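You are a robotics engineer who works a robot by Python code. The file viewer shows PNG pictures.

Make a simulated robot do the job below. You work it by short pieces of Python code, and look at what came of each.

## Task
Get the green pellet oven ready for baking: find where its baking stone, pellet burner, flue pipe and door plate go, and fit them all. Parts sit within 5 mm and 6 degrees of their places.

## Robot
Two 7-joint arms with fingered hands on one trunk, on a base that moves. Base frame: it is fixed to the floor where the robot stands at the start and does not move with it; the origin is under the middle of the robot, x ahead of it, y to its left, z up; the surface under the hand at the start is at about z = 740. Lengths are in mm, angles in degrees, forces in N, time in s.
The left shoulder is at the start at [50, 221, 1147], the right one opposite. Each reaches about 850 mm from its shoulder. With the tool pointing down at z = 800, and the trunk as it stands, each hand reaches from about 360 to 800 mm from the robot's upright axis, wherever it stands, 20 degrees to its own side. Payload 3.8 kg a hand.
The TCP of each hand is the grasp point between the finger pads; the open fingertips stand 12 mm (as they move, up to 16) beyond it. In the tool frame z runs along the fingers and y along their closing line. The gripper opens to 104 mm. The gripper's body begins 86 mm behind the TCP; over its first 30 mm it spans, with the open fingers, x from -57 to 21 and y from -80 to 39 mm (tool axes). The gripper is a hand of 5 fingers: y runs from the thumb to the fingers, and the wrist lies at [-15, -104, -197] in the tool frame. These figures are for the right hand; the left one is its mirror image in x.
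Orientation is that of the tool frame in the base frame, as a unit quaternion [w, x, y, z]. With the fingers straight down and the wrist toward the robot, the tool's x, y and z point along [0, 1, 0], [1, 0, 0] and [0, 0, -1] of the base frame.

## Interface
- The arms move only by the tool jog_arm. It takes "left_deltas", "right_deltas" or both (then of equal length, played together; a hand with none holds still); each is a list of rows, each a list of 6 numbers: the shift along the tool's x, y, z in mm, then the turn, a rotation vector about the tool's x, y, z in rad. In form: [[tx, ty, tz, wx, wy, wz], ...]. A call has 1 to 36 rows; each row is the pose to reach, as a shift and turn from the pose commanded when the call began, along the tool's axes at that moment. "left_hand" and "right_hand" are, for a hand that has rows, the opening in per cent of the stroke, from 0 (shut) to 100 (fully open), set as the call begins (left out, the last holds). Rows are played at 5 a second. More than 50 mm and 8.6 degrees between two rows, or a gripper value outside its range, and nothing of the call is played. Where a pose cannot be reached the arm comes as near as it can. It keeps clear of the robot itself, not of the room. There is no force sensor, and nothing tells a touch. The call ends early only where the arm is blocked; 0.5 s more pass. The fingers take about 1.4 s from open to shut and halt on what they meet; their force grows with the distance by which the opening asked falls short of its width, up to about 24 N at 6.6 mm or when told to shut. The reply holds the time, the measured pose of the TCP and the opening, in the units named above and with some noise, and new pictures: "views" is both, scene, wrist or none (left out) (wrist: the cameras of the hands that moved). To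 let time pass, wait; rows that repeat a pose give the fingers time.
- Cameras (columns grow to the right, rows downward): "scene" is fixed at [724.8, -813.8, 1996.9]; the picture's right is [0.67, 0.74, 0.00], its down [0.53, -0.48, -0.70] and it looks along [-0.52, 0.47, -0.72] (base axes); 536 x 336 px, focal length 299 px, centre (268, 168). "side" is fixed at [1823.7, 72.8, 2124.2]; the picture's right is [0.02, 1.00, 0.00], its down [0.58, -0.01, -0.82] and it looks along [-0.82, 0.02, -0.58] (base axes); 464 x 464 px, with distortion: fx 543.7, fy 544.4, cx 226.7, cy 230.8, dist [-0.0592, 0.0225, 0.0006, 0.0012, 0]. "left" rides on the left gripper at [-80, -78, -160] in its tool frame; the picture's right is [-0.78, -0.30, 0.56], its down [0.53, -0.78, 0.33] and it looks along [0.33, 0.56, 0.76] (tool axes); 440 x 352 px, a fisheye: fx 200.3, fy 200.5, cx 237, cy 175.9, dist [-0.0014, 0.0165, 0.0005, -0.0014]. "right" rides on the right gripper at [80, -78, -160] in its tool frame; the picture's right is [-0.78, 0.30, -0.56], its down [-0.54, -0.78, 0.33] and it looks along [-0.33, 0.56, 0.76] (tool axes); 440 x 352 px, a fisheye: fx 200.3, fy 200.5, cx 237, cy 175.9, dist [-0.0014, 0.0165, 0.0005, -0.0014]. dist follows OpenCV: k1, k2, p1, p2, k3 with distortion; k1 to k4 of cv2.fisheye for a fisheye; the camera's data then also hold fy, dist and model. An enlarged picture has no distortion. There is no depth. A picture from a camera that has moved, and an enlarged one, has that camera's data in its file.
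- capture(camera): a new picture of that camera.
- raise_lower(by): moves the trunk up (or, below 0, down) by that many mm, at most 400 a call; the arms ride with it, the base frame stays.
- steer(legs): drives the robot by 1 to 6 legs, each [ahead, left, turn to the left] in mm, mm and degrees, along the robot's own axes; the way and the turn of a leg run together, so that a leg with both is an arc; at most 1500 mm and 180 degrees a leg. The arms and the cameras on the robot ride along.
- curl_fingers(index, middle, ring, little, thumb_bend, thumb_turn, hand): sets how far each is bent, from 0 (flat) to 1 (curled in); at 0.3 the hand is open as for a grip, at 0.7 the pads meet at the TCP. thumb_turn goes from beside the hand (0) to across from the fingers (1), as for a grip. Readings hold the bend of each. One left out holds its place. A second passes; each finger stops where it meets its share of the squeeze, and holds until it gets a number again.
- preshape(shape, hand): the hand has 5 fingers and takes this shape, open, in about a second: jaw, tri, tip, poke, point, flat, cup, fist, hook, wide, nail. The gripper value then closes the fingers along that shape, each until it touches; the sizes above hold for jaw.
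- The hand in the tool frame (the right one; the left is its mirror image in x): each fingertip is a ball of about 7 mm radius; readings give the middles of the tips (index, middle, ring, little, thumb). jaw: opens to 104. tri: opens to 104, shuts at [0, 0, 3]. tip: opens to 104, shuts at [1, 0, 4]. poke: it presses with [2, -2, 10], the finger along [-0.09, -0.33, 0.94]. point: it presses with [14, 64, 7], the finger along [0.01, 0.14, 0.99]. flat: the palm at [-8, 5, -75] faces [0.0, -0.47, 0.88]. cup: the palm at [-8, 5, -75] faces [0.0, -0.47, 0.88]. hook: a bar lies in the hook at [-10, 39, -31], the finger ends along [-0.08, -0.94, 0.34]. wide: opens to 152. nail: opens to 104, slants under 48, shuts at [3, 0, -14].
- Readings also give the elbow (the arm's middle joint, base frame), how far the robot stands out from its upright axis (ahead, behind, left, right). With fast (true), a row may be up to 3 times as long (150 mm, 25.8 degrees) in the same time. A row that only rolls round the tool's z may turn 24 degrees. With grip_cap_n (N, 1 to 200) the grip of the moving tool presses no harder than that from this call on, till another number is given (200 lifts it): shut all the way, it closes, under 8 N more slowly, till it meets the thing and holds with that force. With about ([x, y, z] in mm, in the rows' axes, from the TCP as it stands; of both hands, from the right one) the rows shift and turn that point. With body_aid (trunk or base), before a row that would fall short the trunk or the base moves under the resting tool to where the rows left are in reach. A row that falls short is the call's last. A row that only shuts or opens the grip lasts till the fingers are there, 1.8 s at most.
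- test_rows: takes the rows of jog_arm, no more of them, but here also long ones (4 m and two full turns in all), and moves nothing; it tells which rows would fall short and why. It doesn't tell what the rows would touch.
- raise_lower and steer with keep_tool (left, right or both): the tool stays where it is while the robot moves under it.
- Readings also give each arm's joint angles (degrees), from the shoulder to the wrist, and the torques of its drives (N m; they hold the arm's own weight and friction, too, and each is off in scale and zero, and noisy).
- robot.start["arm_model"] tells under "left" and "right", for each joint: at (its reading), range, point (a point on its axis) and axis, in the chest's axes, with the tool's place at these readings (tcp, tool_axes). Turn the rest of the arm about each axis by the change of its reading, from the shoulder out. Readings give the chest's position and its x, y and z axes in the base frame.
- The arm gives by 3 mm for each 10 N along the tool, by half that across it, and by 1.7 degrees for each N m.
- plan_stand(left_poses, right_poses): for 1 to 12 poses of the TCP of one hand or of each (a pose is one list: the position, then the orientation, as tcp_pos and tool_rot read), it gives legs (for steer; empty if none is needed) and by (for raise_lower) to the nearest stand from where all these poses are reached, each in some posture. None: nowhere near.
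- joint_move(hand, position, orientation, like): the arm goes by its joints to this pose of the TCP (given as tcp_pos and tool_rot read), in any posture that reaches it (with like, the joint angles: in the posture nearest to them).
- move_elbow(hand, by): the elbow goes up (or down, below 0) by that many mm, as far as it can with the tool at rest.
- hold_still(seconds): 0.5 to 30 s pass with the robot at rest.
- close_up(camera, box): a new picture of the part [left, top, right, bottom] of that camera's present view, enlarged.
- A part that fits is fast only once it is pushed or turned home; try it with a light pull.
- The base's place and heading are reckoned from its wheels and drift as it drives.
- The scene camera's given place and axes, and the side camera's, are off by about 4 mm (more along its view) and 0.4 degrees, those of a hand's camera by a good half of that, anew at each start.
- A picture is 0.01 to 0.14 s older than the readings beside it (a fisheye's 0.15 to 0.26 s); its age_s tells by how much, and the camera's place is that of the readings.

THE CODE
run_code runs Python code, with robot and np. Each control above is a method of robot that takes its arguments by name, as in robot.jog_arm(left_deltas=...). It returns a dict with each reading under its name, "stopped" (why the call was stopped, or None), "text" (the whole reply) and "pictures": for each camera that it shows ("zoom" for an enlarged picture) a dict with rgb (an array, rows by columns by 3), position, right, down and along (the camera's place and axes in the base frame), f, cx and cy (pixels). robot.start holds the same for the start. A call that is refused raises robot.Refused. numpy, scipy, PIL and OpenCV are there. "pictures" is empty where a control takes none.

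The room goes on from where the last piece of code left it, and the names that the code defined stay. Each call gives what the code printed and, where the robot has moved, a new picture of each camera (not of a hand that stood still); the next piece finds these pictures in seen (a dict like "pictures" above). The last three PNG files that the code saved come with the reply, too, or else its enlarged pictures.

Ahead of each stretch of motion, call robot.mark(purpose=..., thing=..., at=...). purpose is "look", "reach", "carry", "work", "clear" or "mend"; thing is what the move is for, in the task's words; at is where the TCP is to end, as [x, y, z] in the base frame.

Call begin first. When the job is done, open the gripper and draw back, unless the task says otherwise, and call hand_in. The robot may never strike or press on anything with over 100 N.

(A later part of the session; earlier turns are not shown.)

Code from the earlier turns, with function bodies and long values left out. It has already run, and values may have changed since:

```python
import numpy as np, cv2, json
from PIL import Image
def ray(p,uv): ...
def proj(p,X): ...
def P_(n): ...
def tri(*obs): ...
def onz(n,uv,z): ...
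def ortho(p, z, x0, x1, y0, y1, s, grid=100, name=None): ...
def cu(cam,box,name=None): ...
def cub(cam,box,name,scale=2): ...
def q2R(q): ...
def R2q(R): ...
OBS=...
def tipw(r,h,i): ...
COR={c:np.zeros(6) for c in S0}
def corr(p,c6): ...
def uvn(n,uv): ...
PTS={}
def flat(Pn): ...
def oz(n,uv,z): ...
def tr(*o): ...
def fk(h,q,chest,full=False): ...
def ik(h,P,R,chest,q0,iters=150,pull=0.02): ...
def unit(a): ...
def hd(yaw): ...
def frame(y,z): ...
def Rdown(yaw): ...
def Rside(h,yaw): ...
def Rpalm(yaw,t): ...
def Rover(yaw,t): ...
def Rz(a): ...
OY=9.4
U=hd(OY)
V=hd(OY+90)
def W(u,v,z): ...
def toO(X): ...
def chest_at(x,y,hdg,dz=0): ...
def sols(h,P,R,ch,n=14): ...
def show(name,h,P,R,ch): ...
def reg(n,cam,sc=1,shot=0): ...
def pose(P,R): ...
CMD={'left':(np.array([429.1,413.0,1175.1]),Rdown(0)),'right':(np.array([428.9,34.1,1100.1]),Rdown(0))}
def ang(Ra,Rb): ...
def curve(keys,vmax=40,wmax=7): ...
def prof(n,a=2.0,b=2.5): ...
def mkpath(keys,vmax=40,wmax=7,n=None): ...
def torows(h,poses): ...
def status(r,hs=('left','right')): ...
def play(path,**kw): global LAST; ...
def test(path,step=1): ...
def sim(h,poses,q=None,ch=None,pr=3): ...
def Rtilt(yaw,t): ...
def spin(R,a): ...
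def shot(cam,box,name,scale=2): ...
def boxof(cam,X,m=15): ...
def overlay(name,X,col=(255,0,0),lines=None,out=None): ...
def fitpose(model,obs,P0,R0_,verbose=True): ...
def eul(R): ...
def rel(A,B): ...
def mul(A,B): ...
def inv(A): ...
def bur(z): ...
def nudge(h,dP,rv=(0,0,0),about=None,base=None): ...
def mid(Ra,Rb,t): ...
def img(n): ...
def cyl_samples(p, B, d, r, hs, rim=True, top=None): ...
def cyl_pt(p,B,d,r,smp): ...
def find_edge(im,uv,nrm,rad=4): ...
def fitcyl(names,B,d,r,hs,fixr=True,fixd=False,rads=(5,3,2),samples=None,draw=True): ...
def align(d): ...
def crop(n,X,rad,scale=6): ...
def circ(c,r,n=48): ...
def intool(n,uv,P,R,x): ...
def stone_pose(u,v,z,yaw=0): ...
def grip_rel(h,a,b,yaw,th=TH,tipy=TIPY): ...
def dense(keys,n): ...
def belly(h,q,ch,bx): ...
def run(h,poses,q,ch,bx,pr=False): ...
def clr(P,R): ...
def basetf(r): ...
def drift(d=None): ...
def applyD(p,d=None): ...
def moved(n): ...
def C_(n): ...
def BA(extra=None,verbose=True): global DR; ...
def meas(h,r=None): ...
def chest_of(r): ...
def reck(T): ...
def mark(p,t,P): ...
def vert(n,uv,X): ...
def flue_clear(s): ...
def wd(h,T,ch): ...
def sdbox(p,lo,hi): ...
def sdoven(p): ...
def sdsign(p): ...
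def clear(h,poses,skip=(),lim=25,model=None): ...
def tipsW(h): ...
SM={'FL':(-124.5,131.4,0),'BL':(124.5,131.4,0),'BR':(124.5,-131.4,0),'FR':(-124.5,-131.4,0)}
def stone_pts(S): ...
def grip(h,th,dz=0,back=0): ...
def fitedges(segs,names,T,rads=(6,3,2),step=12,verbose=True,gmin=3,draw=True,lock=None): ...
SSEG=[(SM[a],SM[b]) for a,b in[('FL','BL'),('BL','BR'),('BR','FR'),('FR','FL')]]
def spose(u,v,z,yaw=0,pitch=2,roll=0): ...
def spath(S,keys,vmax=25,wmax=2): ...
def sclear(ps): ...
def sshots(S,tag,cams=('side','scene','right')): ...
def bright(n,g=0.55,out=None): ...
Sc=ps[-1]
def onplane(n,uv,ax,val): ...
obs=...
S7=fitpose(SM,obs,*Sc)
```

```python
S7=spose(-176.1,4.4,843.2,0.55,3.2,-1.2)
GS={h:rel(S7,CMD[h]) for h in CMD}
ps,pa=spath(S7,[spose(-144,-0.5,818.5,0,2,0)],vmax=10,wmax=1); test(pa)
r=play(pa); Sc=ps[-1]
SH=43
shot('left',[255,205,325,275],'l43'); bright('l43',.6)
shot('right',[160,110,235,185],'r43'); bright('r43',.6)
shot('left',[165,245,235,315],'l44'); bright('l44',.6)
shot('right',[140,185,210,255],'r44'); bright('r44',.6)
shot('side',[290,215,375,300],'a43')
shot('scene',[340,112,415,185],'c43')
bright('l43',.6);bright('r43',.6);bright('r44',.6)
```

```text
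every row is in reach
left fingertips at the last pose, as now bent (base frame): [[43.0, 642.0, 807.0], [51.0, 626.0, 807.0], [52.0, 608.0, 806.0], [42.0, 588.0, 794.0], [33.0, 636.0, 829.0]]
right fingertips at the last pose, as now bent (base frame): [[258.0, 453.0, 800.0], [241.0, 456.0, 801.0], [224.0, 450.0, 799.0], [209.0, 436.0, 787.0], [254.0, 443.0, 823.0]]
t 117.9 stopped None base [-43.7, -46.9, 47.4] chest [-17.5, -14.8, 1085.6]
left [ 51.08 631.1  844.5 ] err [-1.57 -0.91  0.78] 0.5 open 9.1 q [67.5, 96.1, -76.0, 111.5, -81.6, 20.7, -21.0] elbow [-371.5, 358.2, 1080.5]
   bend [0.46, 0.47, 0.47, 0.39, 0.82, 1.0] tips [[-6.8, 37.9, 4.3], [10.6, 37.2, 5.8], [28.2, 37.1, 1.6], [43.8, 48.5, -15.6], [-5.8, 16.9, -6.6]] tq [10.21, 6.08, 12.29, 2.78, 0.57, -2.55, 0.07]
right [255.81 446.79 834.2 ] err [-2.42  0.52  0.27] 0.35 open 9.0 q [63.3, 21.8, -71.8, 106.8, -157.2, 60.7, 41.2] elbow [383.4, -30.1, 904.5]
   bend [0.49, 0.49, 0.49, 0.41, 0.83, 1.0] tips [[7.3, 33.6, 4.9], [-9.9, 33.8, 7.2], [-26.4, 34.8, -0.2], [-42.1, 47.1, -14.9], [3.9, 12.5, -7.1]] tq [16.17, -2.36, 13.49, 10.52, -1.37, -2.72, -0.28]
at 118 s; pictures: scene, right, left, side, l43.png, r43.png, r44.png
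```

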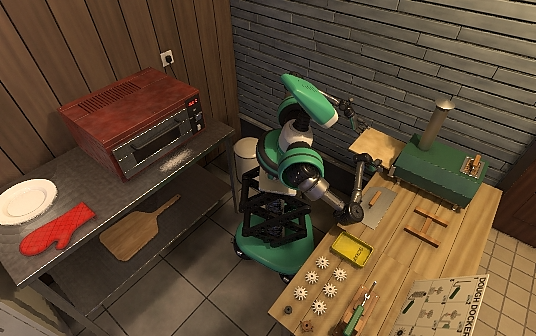

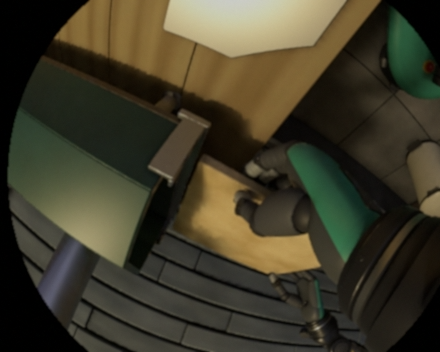

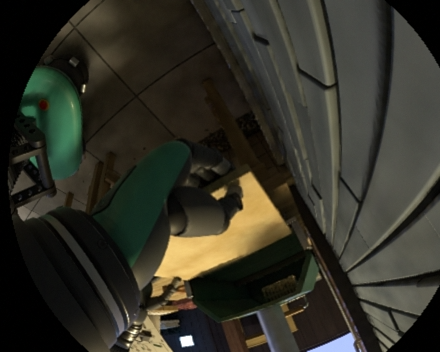

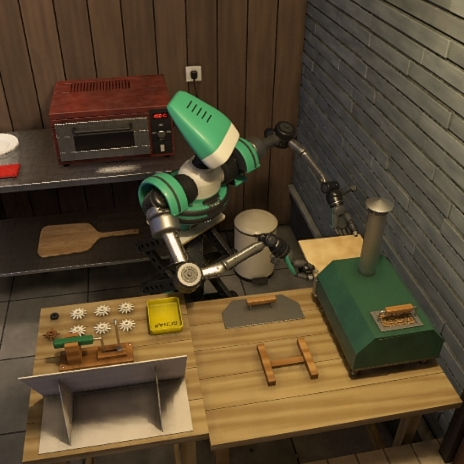

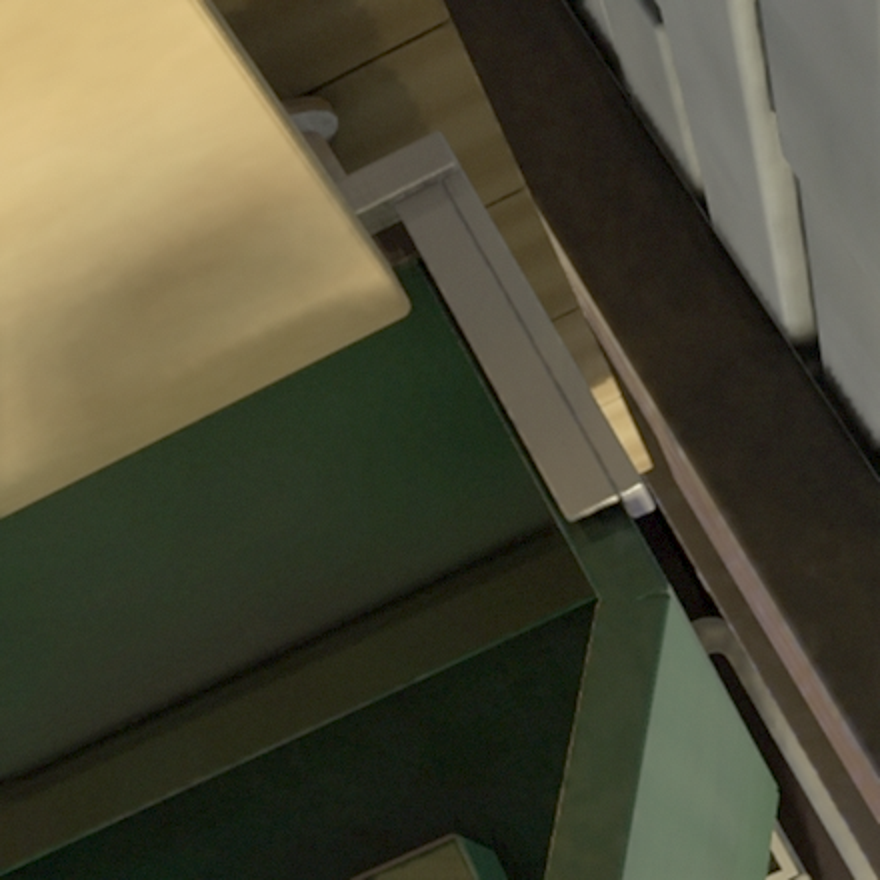

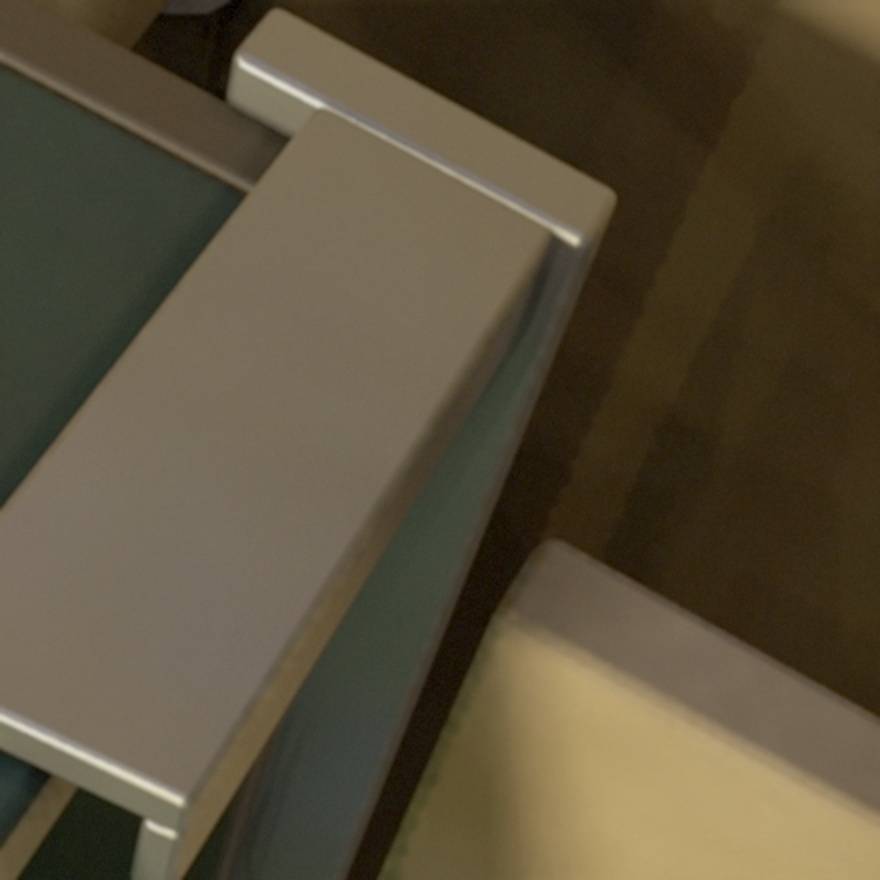

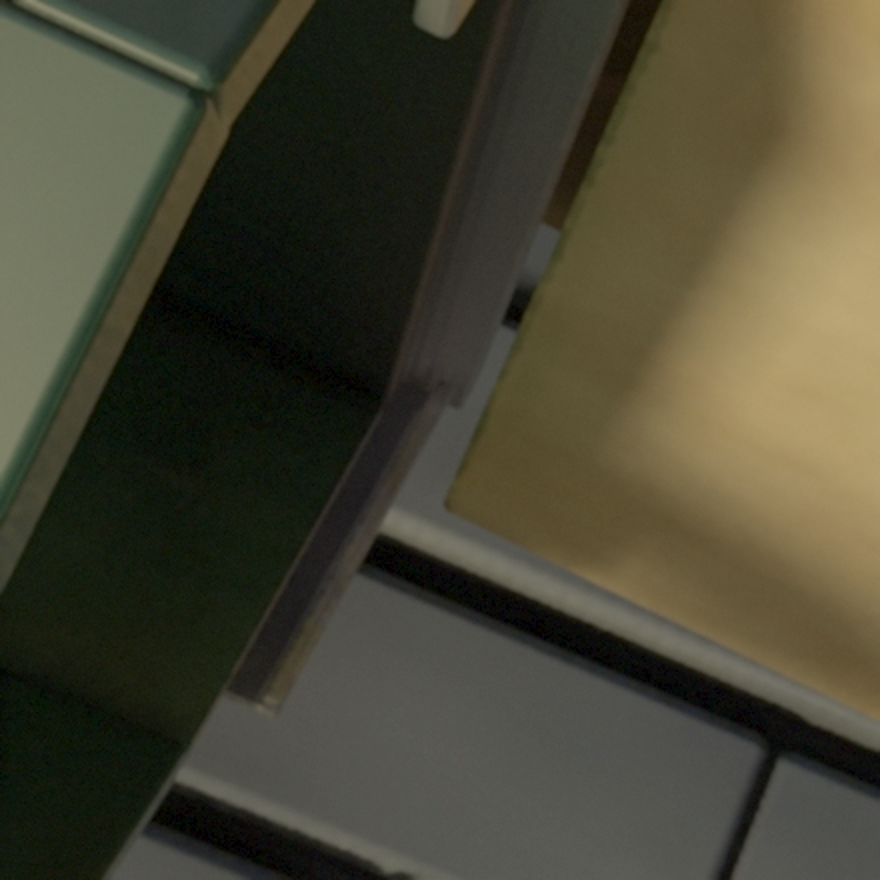

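```python
bright('l44',.6); bright('a43',.9); bright('c43',.9)
print('BL',toO(tr(('l43',(413,314)),('r44',(444,506)))[0]),'floorL',toO(tr(('l43',(392,268)),('r44',(381,399)))[0]),'lip',toO(tr(('l43',(570,520)),('r44',(262,700)))[0]),'inner shoulder',toO(tr(('l43',(597,598)),('r44',(183,747)))[0]), 'sill',toO(tr(('l43',(459,168)),('r44',(456,405)))[0]))
```

```text
BL [-21.33 129.05 813.94] floorL [ -1.73 129.27 799.2 ] lip [ -9.06 135.86 854.82] inner shoulder [ -1.32 133.21 866.64] sill [-13.27 149.96 789.8 ]
at 118 s; pictures: l44.png, a43.png, c43.png
```

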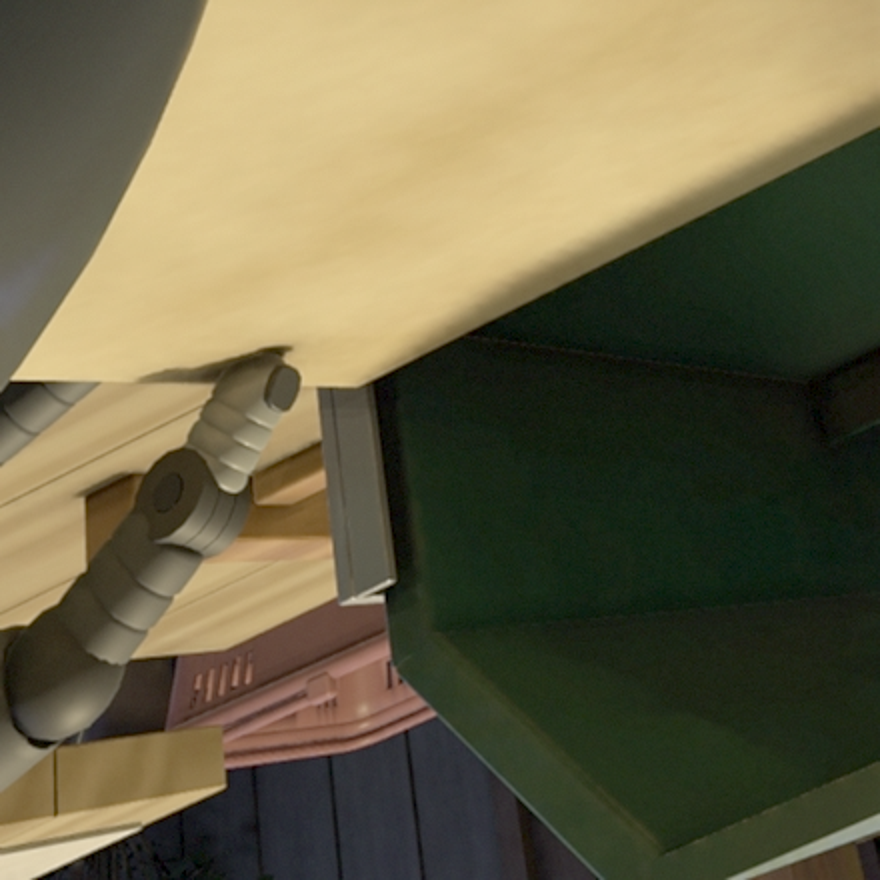

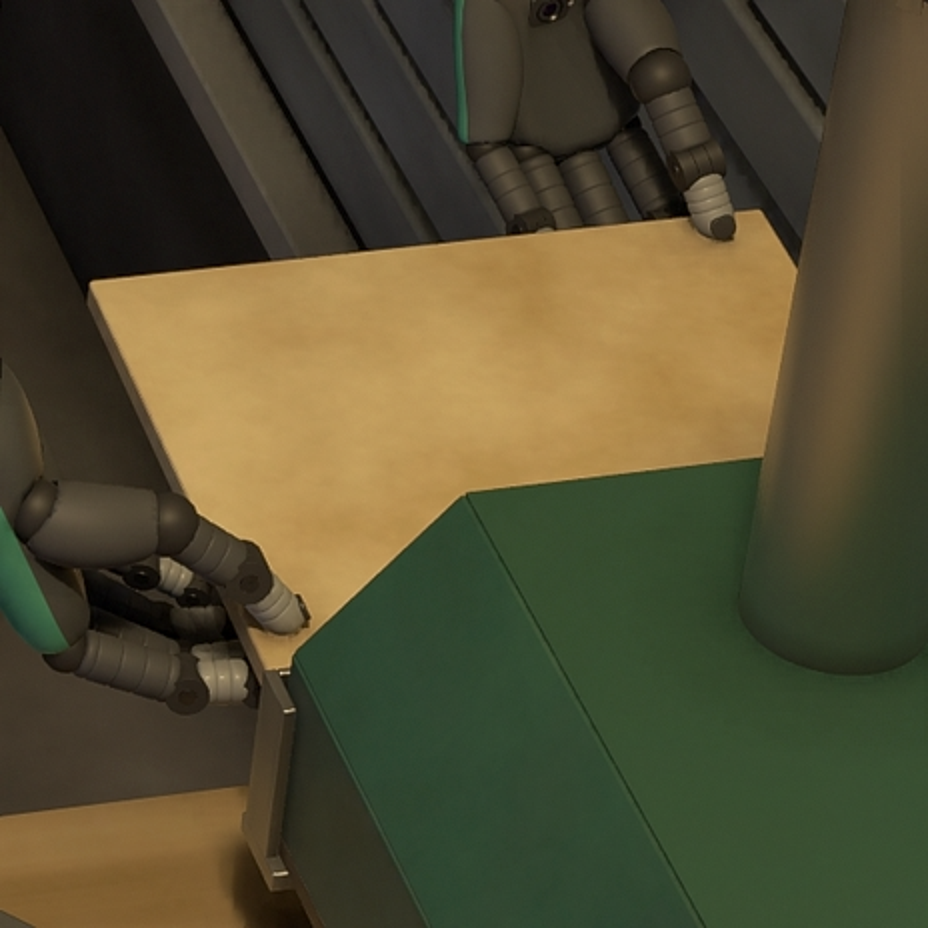

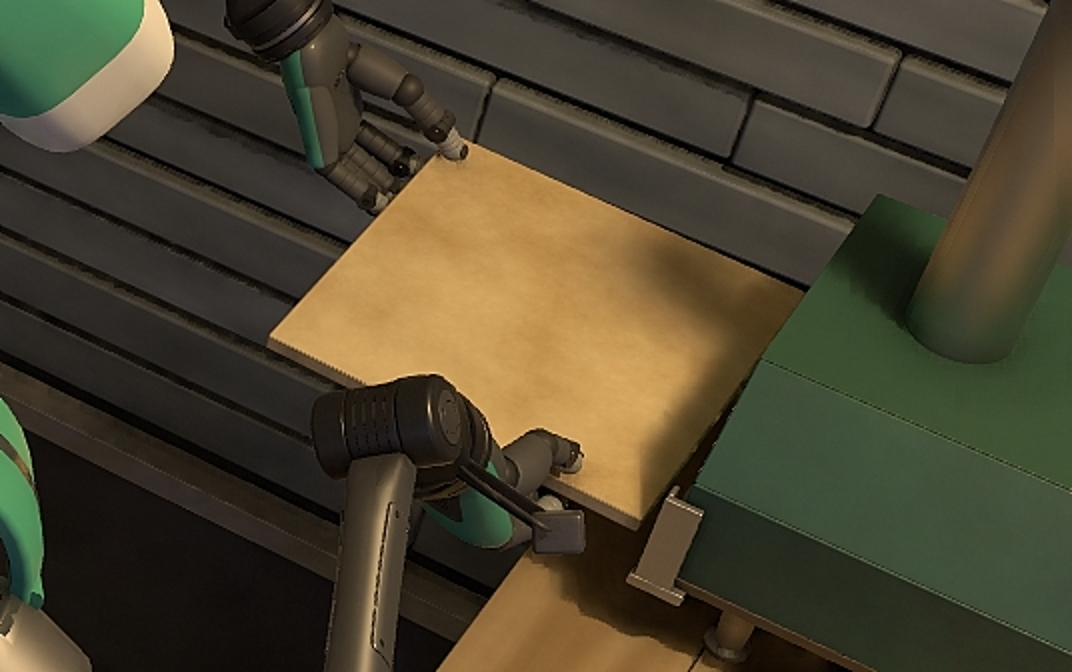

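```python
print('BR',toO(tr(('l44',(360,387)),('r43',(497,608)),('c43',(638,519)))[0]),tr(('l44',(360,387)),('r43',(497,608)),('c43',(638,519)))[1],toO(tr(('l44',(360,387)),('r43',(497,608)))[0]))
print('Rlip',toO(tr(('l44',(396,581)),('r44',(450,37)))[0]),'Rguide',toO(tr(('l44',(339,600)),('r43',(186,803)))[0]),'inner sh',toO(tr(('l44',(436,631)),('r44',(231,131)))[0]),'sh',toO(tr(('l44',(395,665)),('r44',(209,93)))[0]))
print('FR',toO(tr(('a43',(91,282)),('c43',(272,333)))[0]))
obs=[('FR','a43',(91,282)),('FL','a43',(760,210)),('FR','c43',(272,333)),('BR','c43',(638,519)),('BL','l43',(413,314)),('BR','l44',(360,387)),('BR','r43',(497,608)),('BL','r44',(444,506))]
S8=fitpose(SM,obs,*Sc); print(toO(S8[0]),eul(Rz(-OY)@S8[1]))
print('floor edge',onplane('r44',(470,100),0,0),onplane('r44',(490,100),0,0),onplane('l43',(392,268),0,0))
```

```text
BR [ -22.48 -133.74  814.6 ] [0.34 0.93 0.94] [ -21.7  -134.15  814.35]
Rlip [ -11.42 -137.95  854.2 ] Rguide [ -11.56 -153.2   853.64] inner sh [  -1.69 -135.2   866.17] sh [  -1.51 -147.39  869.01]
FR [-268.11 -132.98  826.77]
res [0.87 0.95 2.53 1.49 0.43 0.16 0.84 0.71]
[-145.67   -1.65  819.23] [-0.26  2.35 -0.26]
floor edge [  0.     5.59 792.88] [  0.    30.83 780.01] [  0.   128.92 797.5 ]
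at 118 s; pictures: none, as the robot has not moved
```

```python
S8=spose(-146.1,-2.3,819.3,-0.1,2.35,-0.2)
GS={h:rel(S8,CMD[h]) for h in CMD}
ps,pa=spath(S8,[spose(-136,-0.9,818.5,0,2.2,0),spose(-114,-0.8,817.3,0,2.2,0),spose(-105.5,-0.8,813.0,0,2.2,0)],vmax=7,wmax=1); test(pa)
r=play(pa); Sc=ps[-1]
SH=45
shot('left',[255,205,325,275],'l45')
shot('right',[160,110,250,200],'r45')
shot('left',[165,245,235,315],'l46')
shot('right',[140,185,210,255],'r46')
shot('side',[290,215,375,300],'a45')
shot('scene',[340,112,415,185],'c45')
for n in('l45','r45','a45'): bright(n,.65); overlay(n,stone_pts(Sc))
```

```text
every row is in reach
left fingertips at the last pose, as now bent (base frame): [[83.0, 651.0, 801.0], [90.0, 634.0, 800.0], [92.0, 617.0, 800.0], [82.0, 596.0, 788.0], [73.0, 644.0, 822.0]]
right fingertips at the last pose, as now bent (base frame): [[298.0, 462.0, 794.0], [281.0, 465.0, 795.0], [264.0, 458.0, 792.0], [249.0, 445.0, 781.0], [294.0, 452.0, 816.0]]
t 119.9 stopped None base [-43.7, -46.9, 47.4] chest [-18.9, -16.6, 1086.1]
left [ 89.46 638.29 837.6 ] err [-2.82 -1.55  0.09] 0.28 open 9.1 q [67.4, 88.4, -74.5, 107.9, -93.2, 22.0, -10.2] elbow [-349.4, 380.7, 1067.1]
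   bend [0.46, 0.47, 0.47, 0.39, 0.82, 1.0] tips [[-6.8, 37.9, 4.3], [10.6, 37.2, 5.8], [28.2, 37.1, 1.6], [43.8, 48.5, -15.6], [-5.8, 16.9, -6.6]] tq [12.13, 5.78, 12.86, 3.2, 0.4, -2.73, 0.04]
right [294.69 454.07 828.8 ] err [-3.48 -0.4   1.38] 0.24 open 9.0 q [64.7, 24.7, -71.2, 102.5, -152.9, 54.9, 37.3] elbow [392.6, -38.8, 914.3]
   bend [0.49, 0.49, 0.49, 0.41, 0.83, 1.0] tips [[7.3, 33.6, 4.9], [-9.9, 33.8, 7.2], [-26.4, 34.8, -0.2], [-42.1, 47.1, -14.9], [3.9, 12.5, -7.1]] tq [16.68, -1.62, 14.2, 10.13, -1.05, -2.61, -0.23]
at 120 s; pictures: scene, right, left, side, l45.png, r45.png, a45.png
```

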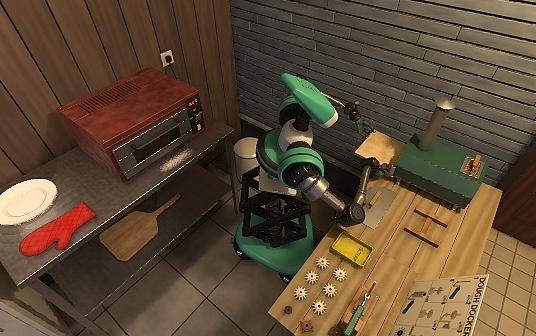

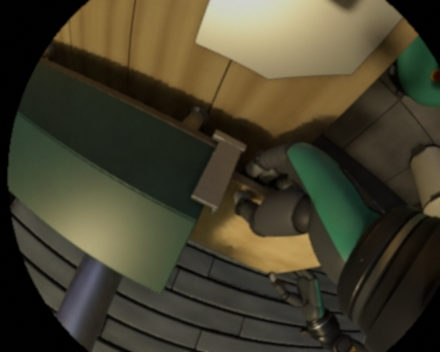

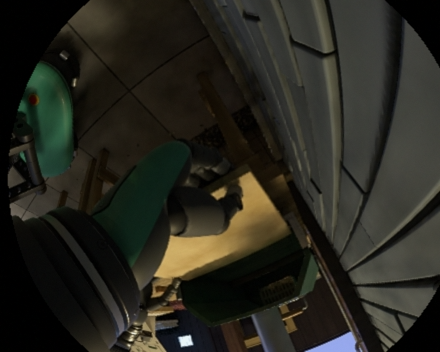

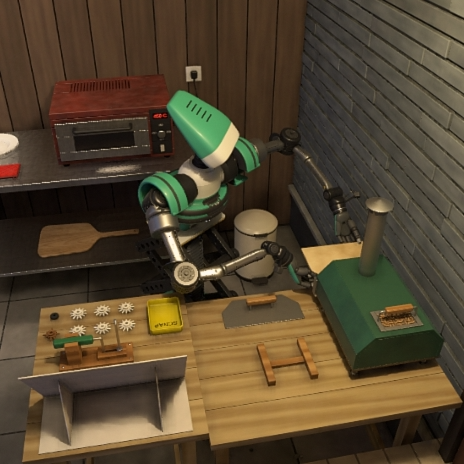

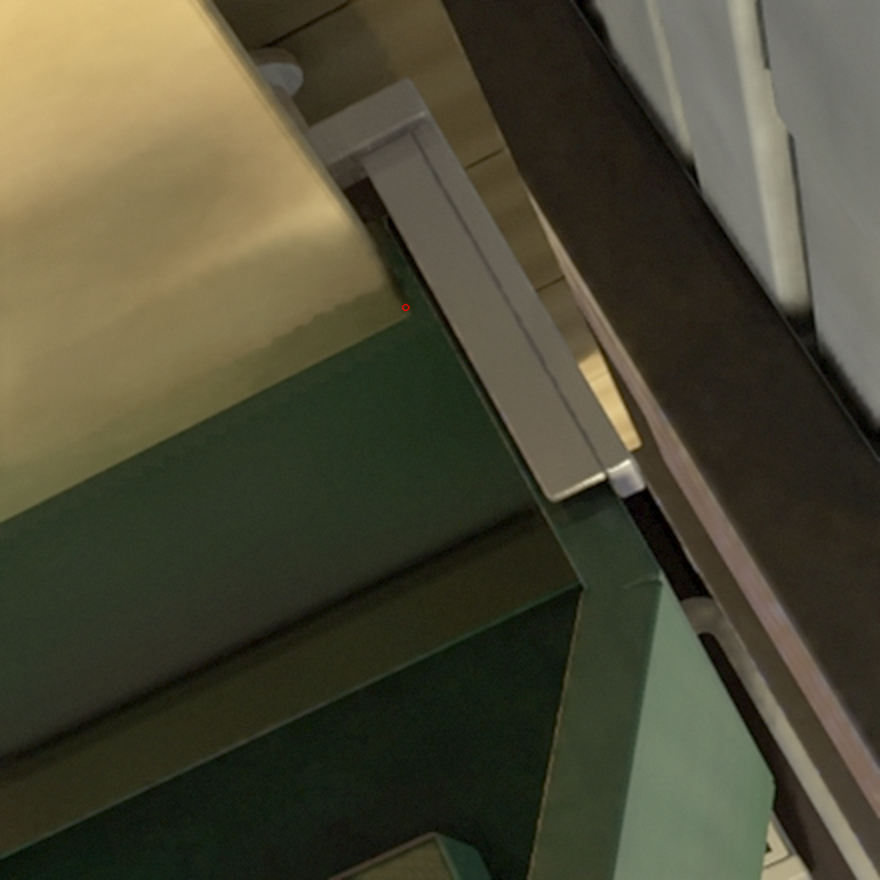

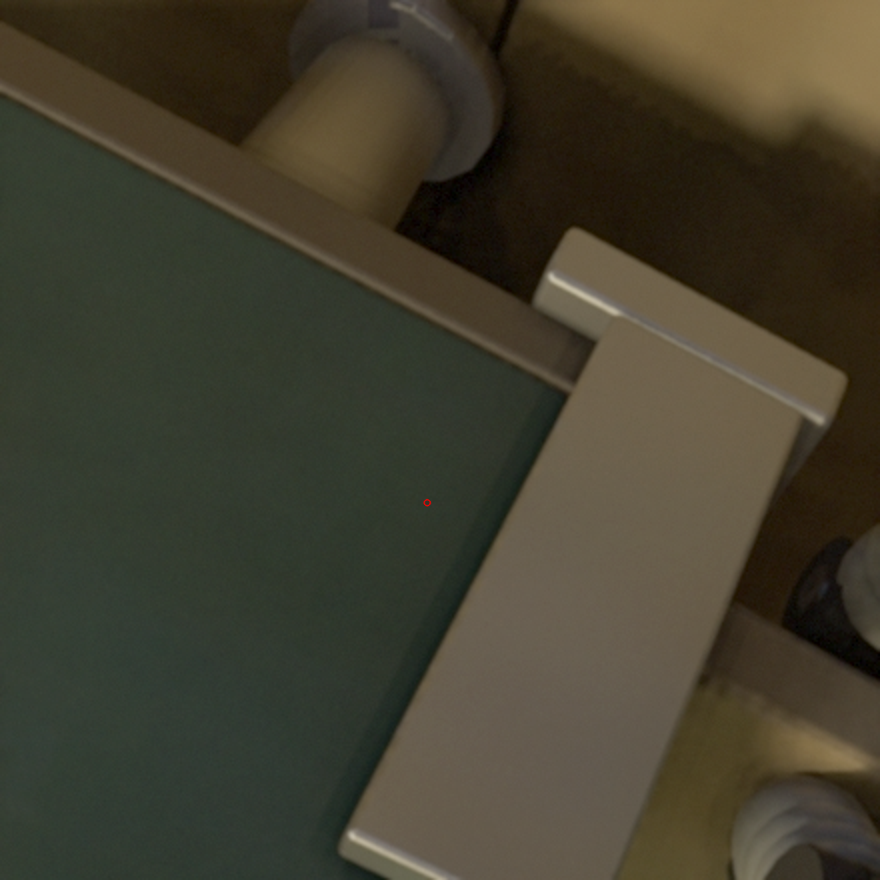

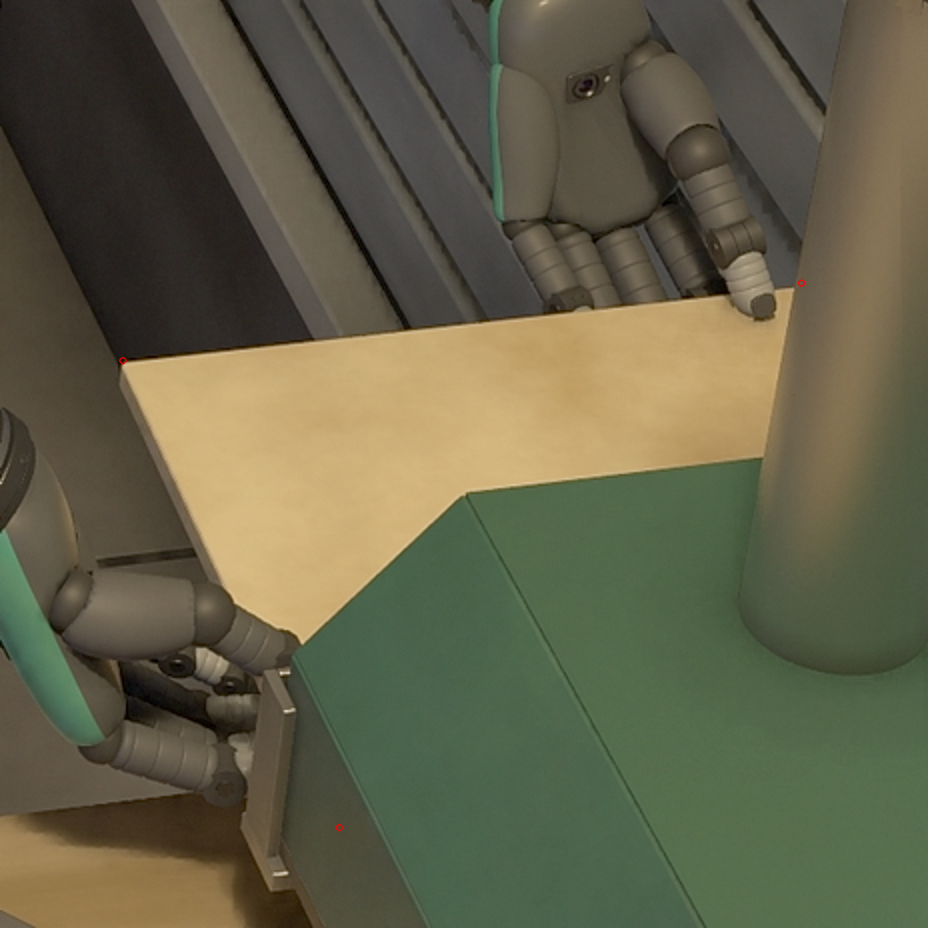

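```python
import inspect
SH=47
shot('side',[250,170,400,320],'s47'); shot('scene',[300,90,440,210],'c47')
p=robot.capture(camera='right')['pictures']['right']; Image.fromarray(p['rgb']).resize((880,704),Image.BICUBIC).save('r47full.png')
```

```text
at 120 s; pictures: s47.png, c47.png, r47full.png
```

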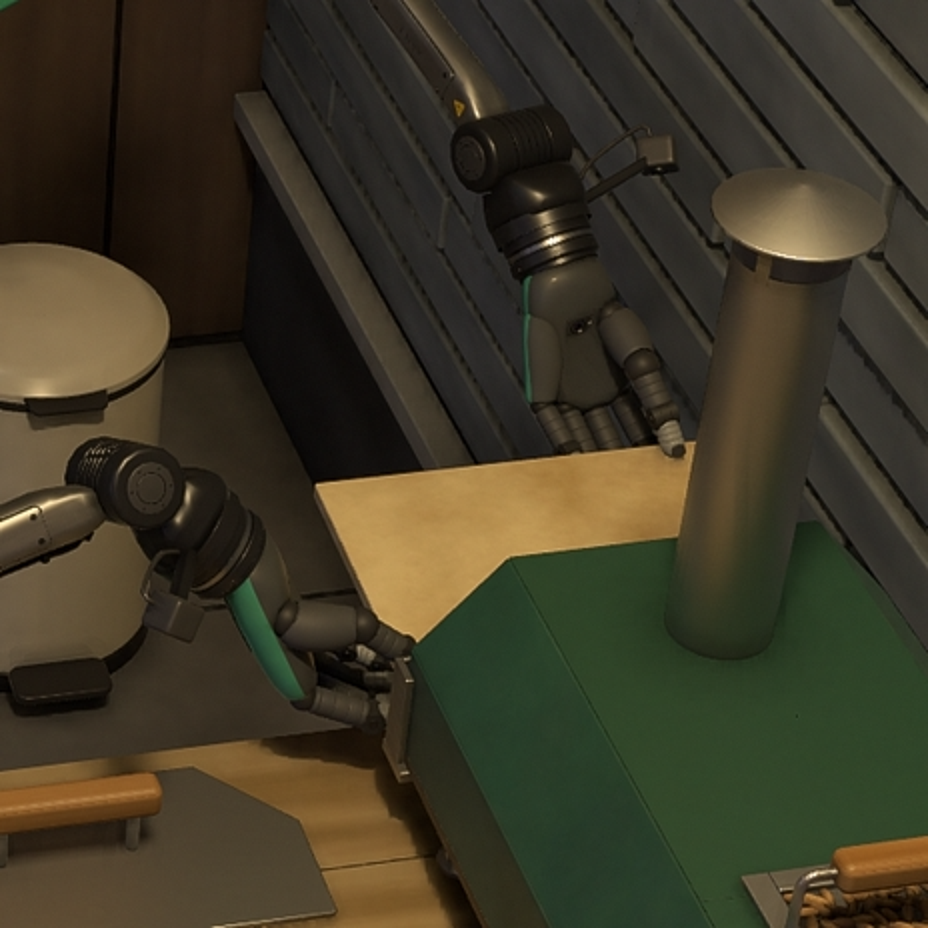

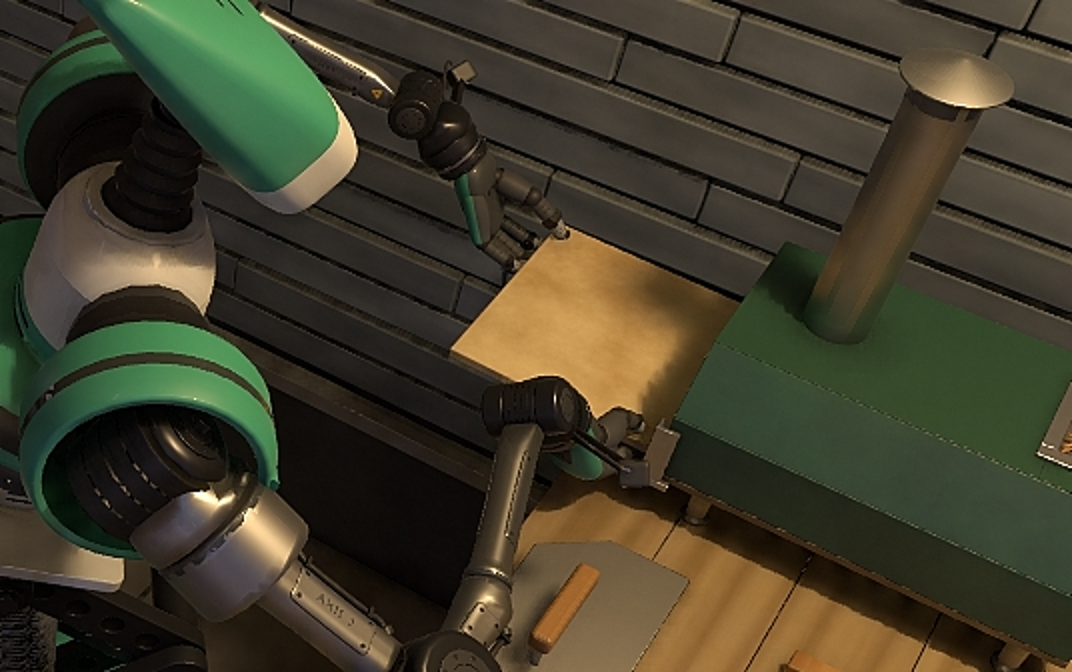

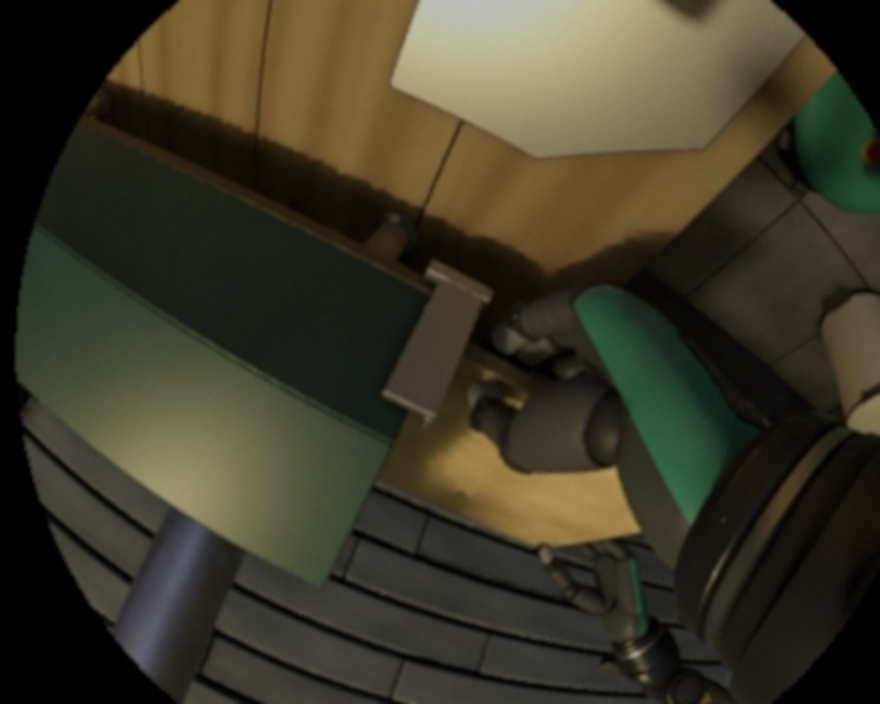

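```python
def inS(S,X): return (np.array(X)-S[0])@S[1]
for h in ('left','right'): print(h,inS(Sc,tipsW(h)))
def rgrip(a,b,zt,yaw,th,tip=(7.3,36.5,4.6)):
    R=Rpalm(yaw,th); return np.array([a,b,zt])-R@np.array(tip),R
Pm,Rm=meas('right'); off=CMD['right'][0]-Pm; print('off',off)
zt=inS(Sc,tipsW('right'))[0,2]
G1=rgrip(40,-112,zt-4.0,80,5); G2=rgrip(-70,-112,zt-4.0,85,13); G3=rgrip(-98,-112,zt-1.5,86,14)
keys=[mul(Sc,g) for g in (G1,G2,G3)]
path=mkpath({'right':keys},vmax=30,wmax=4)
print(len(path['right']))
q=sim('right',path['right'],pr=1); test(path); clear('right',path['right'])
for P,R in path['right']: print(inS(Sc,[P+R@np.array(t) for t in [(7.3,36.5,4.6),(-9.9,36.5,6.8),(-26.4,37,0),(3.9,-14,3)]]).round(1).tolist())
S2=spose(70,-0.8,811,0,0.9,0)
GS2={'left':GS['left'],'right':G3}
ps=[ (Sc[0]+(S2[0]-Sc[0])*t, mid(Sc[1],S2[1],t)) for t in np.linspace(0,1,8)]
sim('right',[mul(s,G3) for s in ps],q=q,pr=1); sim('left',[mul(s,GS['left']) for s in ps],pr=1)
clear('right',[mul(s,G3) for s in ps]); clear('left',[mul(s,GS['left']) for s in ps])
```

```text
left [[-103.86  111.02  -16.98]
 [ -98.76   94.31  -17.31]
 [ -99.21   76.24  -18.09]
 [-113.24   57.97  -29.87]
 [-113.48  106.73    4.23]]
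right [[  77.32 -111.86  -14.85]
 [  61.08 -105.88  -16.11]
 [  43.43 -109.54  -17.85]
 [  25.52 -120.96  -30.61]
 [  70.31 -121.95    6.36]]
off [ 3.48  0.4  -1.38]
9
0 [292. 454. 828.] [  75.   27.  -82.  102. -149.   51.   46.] [413. -33. 952.] 
1 [274. 452. 829.] [  80.   26.  -87.  103. -145.   50.   49.] [418. -23. 972.] 
2 [249. 449. 830.] [  84.   24.  -91.  105. -142.   51.   53.] [418. -10. 989.] 
3 [223. 445. 831.] [  88.   22.  -94.  106. -140.   52.   56.] [ 415.    5. 1004.] 
4 [197. 442. 832.] [  92.   19.  -97.  106. -137.   53.   58.] [ 409.   21. 1018.] 
5 [172. 439. 833.] [  94.   15.  -99.  106. -135.   55.   60.] [ 401.   36. 1030.] 
6 [146. 436. 834.] [  97.   12. -100.  107. -133.   56.   62.] [ 391.   51. 1040.] 
7 [130. 433. 836.] [  98.   10. -101.  107. -132.   56.   64.] [ 384.   60. 1049.] 
8 [124. 432. 837.] [ 100.    9. -102.  107. -131.   56.   66.] [ 381.   64. 1055.] 
every row is in reach
right fingertips at the last pose, as now bent (base frame): [[122.0, 432.0, 803.0], [105.0, 432.0, 804.0], [89.0, 423.0, 805.0], [75.0, 405.0, 797.0], [121.0, 426.0, 827.0]]
right {'guide': (19.9, 'thumb', 0)}
[[74.2, -112.3, -18.9], [57.9, -106.6, -19.8], [40.4, -109.8, -20.9], [68.6, -110.8, 31.4]]
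[[54.9, -112.1, -18.9], [38.4, -106.7, -19.3], [20.9, -110.4, -19.6], [51.1, -109.6, 31.5]]
[[28.1, -112.0, -18.9], [11.5, -107.0, -19.0], [-5.9, -111.0, -18.7], [25.6, -107.9, 31.6]]
[[1.9, -112.0, -19.1], [-14.8, -107.3, -19.2], [-32.1, -111.7, -18.6], [-0.2, -106.1, 31.2]]
[[-23.9, -112.1, -19.3], [-40.7, -107.8, -19.5], [-57.9, -112.4, -18.7], [-26.1, -104.4, 30.7]]
[[-49.6, -112.1, -19.2], [-66.5, -108.2, -19.7], [-83.6, -113.2, -18.7], [-52.0, -102.9, 30.5]]
[[-75.4, -112.0, -18.6], [-92.4, -108.4, -19.1], [-109.4, -113.7, -18.0], [-77.9, -101.7, 30.9]]
[[-91.8, -112.0, -17.0], [-108.8, -108.6, -17.6], [-125.8, -114.1, -16.4], [-94.5, -101.3, 32.4]]
[[-98.0, -112.0, -16.3], [-115.0, -108.7, -16.9], [-131.9, -114.2, -15.7], [-100.6, -101.1, 33.0]]
0 [124. 432. 837.] [ 101.    9. -103.  107. -131.   55.   66.] [ 380.   65. 1060.] 
1 [148. 436. 837.] [ 101.   11. -104.  106. -129.   53.   63.] [ 391.   54. 1062.] 
2 [173. 441. 836.] [ 101.   14. -103.  105. -128.   51.   59.] [ 400.   43. 1062.] 
3 [198. 445. 835.] [ 101.   17. -103.  104. -126.   49.   55.] [ 408.   32. 1061.] 
4 [222. 449. 835.] [ 100.   19. -102.  102. -124.   47.   50.] [ 415.   22. 1058.] 
5 [247. 453. 834.] [ 100.   21. -102.  100. -121.   46.   45.] [ 420.   13. 1055.] 
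6 [272. 457. 833.] [  99.   23. -101.   98. -119.   45.   39.] [ 424.    5. 1052.] 
7 [296. 461. 833.] [  98.   25.  -99.   95. -116.   44.   34.] [ 428.   -1. 1048.] 
0 [ 92. 640. 838.] [ 67.  88. -74. 108. -94.  22.  -9.] [-342.  386. 1061.] 
1 [117. 644. 837.] [ 67.  83. -73. 105. -99.  24.  -5.] [-326.  398. 1048.] 
2 [142. 648. 836.] [  68.   79.  -72.  103. -103.   26.   -2.] [-308.  408. 1036.] 
3 [166. 652. 836.] [  69.   74.  -71.  100. -106.   28.    1.] [-289.  417. 1025.] 
4 [191. 656. 835.] [  70.   69.  -71.   96. -108.   30.    2.] [-269.  424. 1015.] 
5 [216. 660. 834.] [  71.   65.  -71.   92. -110.   31.    3.] [-248.  430. 1006.] 
6 [240. 664. 834.] [  72.   60.  -71.   88. -111.   32.    3.] [-225.  435.  999.] 
7 [265. 668. 833.] [  74.   55.  -71.   84. -111.   32.    3.] [-201.  439.  994.] 
right {'oven': (24.3, 'thumb', 7), 'sill': (22.4, 'tip', 7), 'guide': (21.3, 'thumb', 7)}
left {'oven': (20.5, 'tip', 7), 'sill': (3.5, 'tip', 7)}
at 120 s; pictures: scene, side
```

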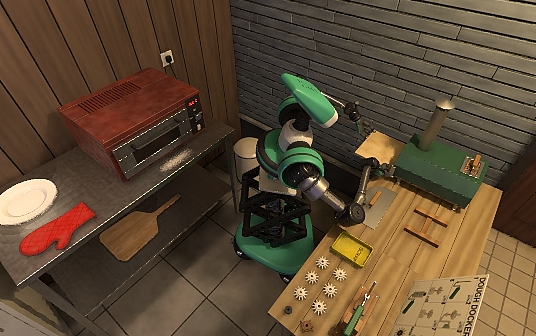

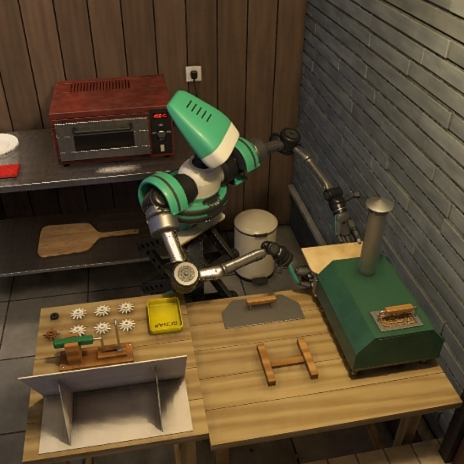

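```python
G1=rgrip(40,-112,zt-5.0,80,5); G2=rgrip(-70,-112,zt-5.0,85,13); G3=rgrip(-97,-112,zt-2,86,14)
path=mkpath({'right':[mul(Sc,g) for g in (G1,G2,G3)]},vmax=32,wmax=4)
mark('reach','baking stone',path['right'][-1][0])
LAST=robot.curl_fingers(hand='right',index=.46,middle=.46,ring=.44,little=.385,thumb_bend=.68); status(LAST)
for h in ('left','right'): print(h,inS(Sc,tipsW(h)))
shot('side',[290,215,375,300],'s48'); shot('scene',[340,112,415,185],'c48')
for n in ('s48','c48'): overlay(n,stone_pts(Sc))
```

```text
t 121.9 stopped None base [-43.7, -46.9, 47.4] chest [-18.3, -17.0, 1087.7]
left [ 91.37 638.67 837.  ] err [-0.91 -1.17 -0.51] 0.24 open 9.0 q [67.4, 88.4, -74.6, 108.0, -93.3, 21.9, -10.1] elbow [-349.4, 380.7, 1067.1]
   bend [0.46, 0.46, 0.46, 0.39, 0.82, 1.0] tips [[-6.8, 37.9, 4.3], [10.6, 37.2, 5.8], [28.2, 38.0, 0.8], [43.8, 48.5, -15.6], [-4.9, 17.2, -7.9]] tq [12.66, 7.04, 13.51, 2.37, 0.41, -3.08, 0.03]
right [296.59 453.35 828.6 ] err [-1.59 -1.12  1.18] 0.3 open 34.4 q [64.7, 24.6, -71.3, 102.3, -153.1, 54.8, 37.2] elbow [391.8, -40.2, 913.9]
   bend [0.46, 0.47, 0.44, 0.38, 0.69, 1.0] tips [[5.8, 37.7, 4.5], [-10.7, 37.9, 4.3], [-27.8, 40.8, 0.3], [-43.1, 49.2, -14.6], [-0.6, -11.3, 2.9]] tq [14.48, 0.61, 10.74, 5.82, -0.15, -0.81, -0.26]
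left [[-101.83  111.12  -17.5 ]
 [ -96.79   94.39  -17.84]
 [ -98.11   76.2   -19.51]
 [-111.37   58.11  -30.45]
 [-112.58  105.7     3.39]]
right [[  77.93 -113.21  -19.1 ]
 [  61.83 -109.82  -20.35]
 [  44.45 -110.12  -24.21]
 [  26.74 -121.69  -33.11]
 [  68.62 -111.23   29.41]]
at 122 s; pictures: scene, right, side, s48.png, c48.png
```

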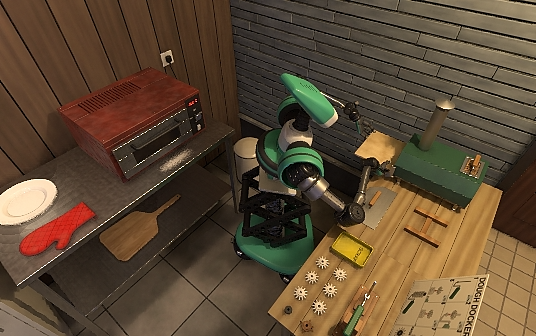

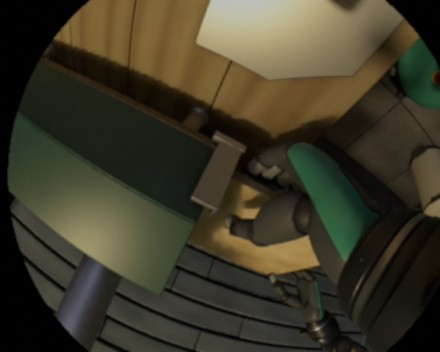

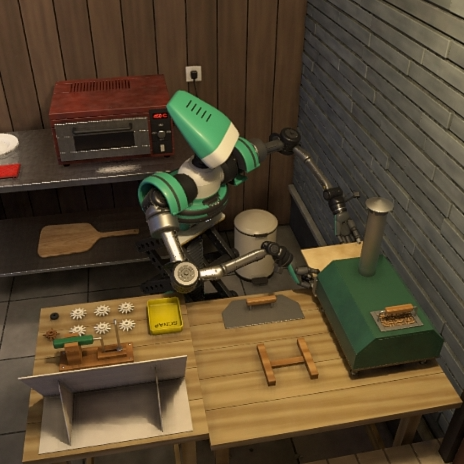

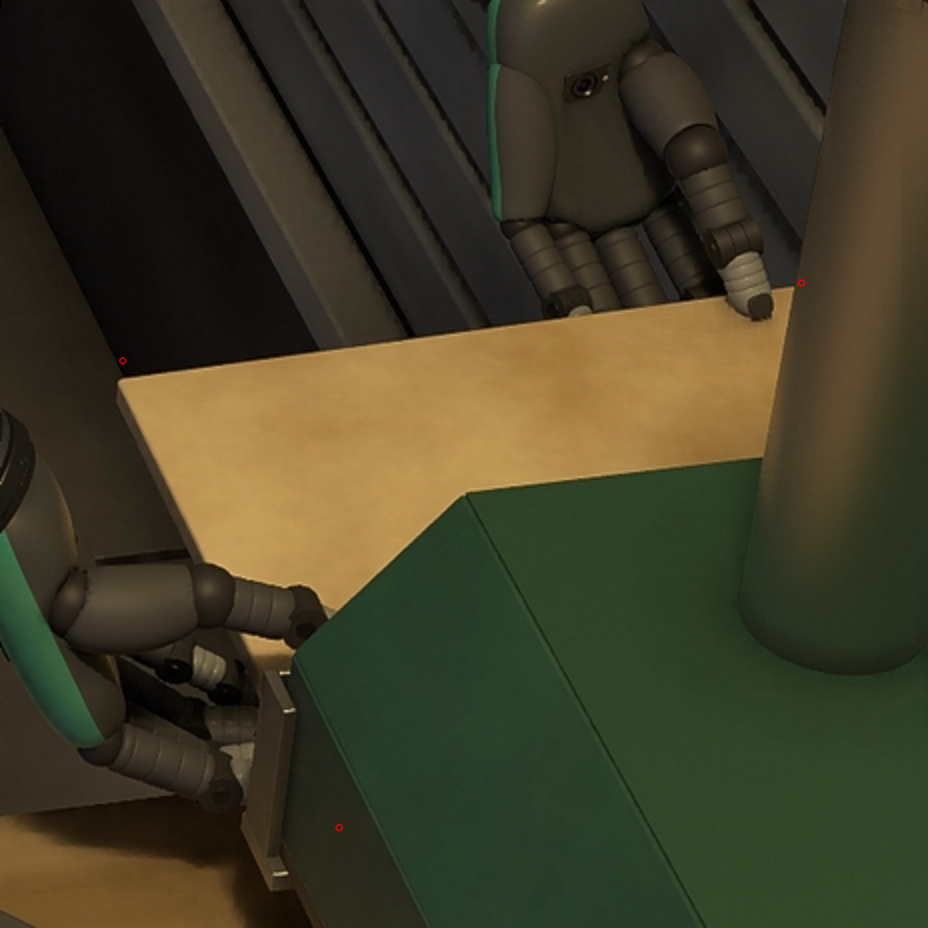

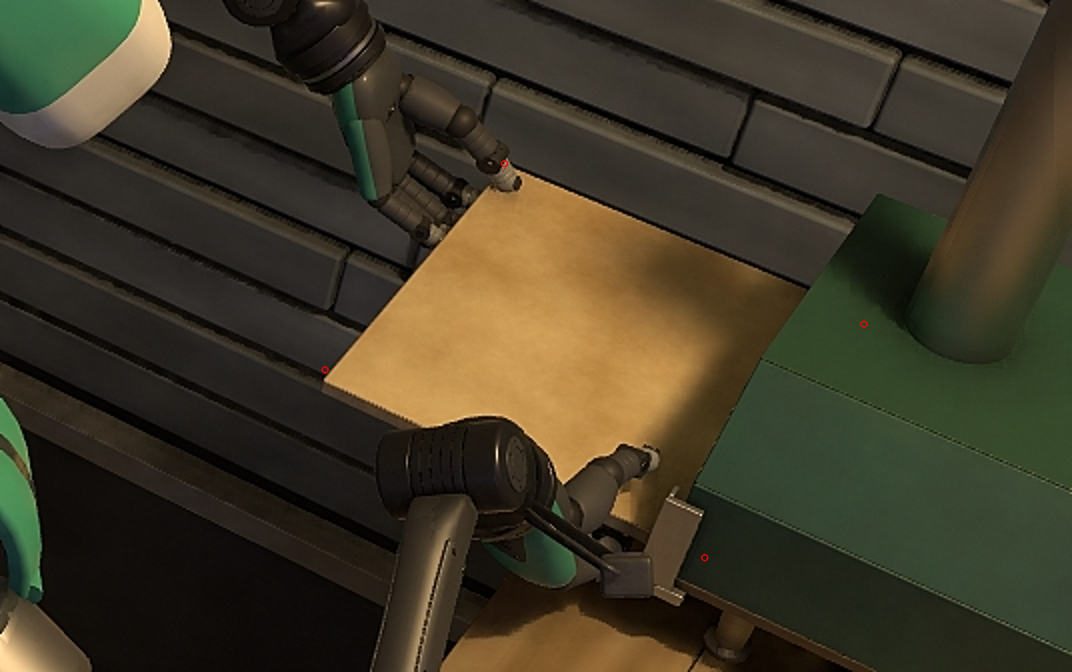

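```python
SH=48
shot('left',[255,205,325,275],'l48'); bright('l48',0.6)
print(overlay('l48',[W(0,134,800),W(0,0,800),W(19,130.6,810),W(19,130.6,800),W(-10,130.6,811)]))
shot('right',[215,130,315,230],'r48'); bright('r48',0.6)
p=robot.capture(camera='left')['pictures']['left']; Image.fromarray(p['rgb']).resize((880,704),Image.BICUBIC).save('l48full.png')
print(toO(tr(('s48',(119,380)),('c48',(325,381)))), toO(stone_pts(Sc)[3]))
```

```text
[[ 390.84  221.95]
 [-234.62  543.43]
 [ 420.34  307.25]
 [ 394.27  259.9 ]
 [ 392.91  268.61]]
Traceback (most recent call last):
  File "code89", line 6, in <module>
    print(toO(tr(('s48',(119,380)),('c48',(325,381)))), toO(stone_pts(Sc)[3]))
          ~~~^^^^^^^^^^^^^^^^^^^^^^^^^^^^^^^^^^^^^^^^^
  File "code15", line 15, in toO
    def toO(X): X=np.array(X)-O; return np.array([X@U,X@V,X[2]])
                  ~~~~~~~~^^^
ValueError: setting an array element with a sequence. The requested array has an inhomogeneous shape after 1 dimensions. The detected shape was (2,) + inhomogeneous part.
at 122 s; pictures: l48.png, r48.png, l48full.png
```

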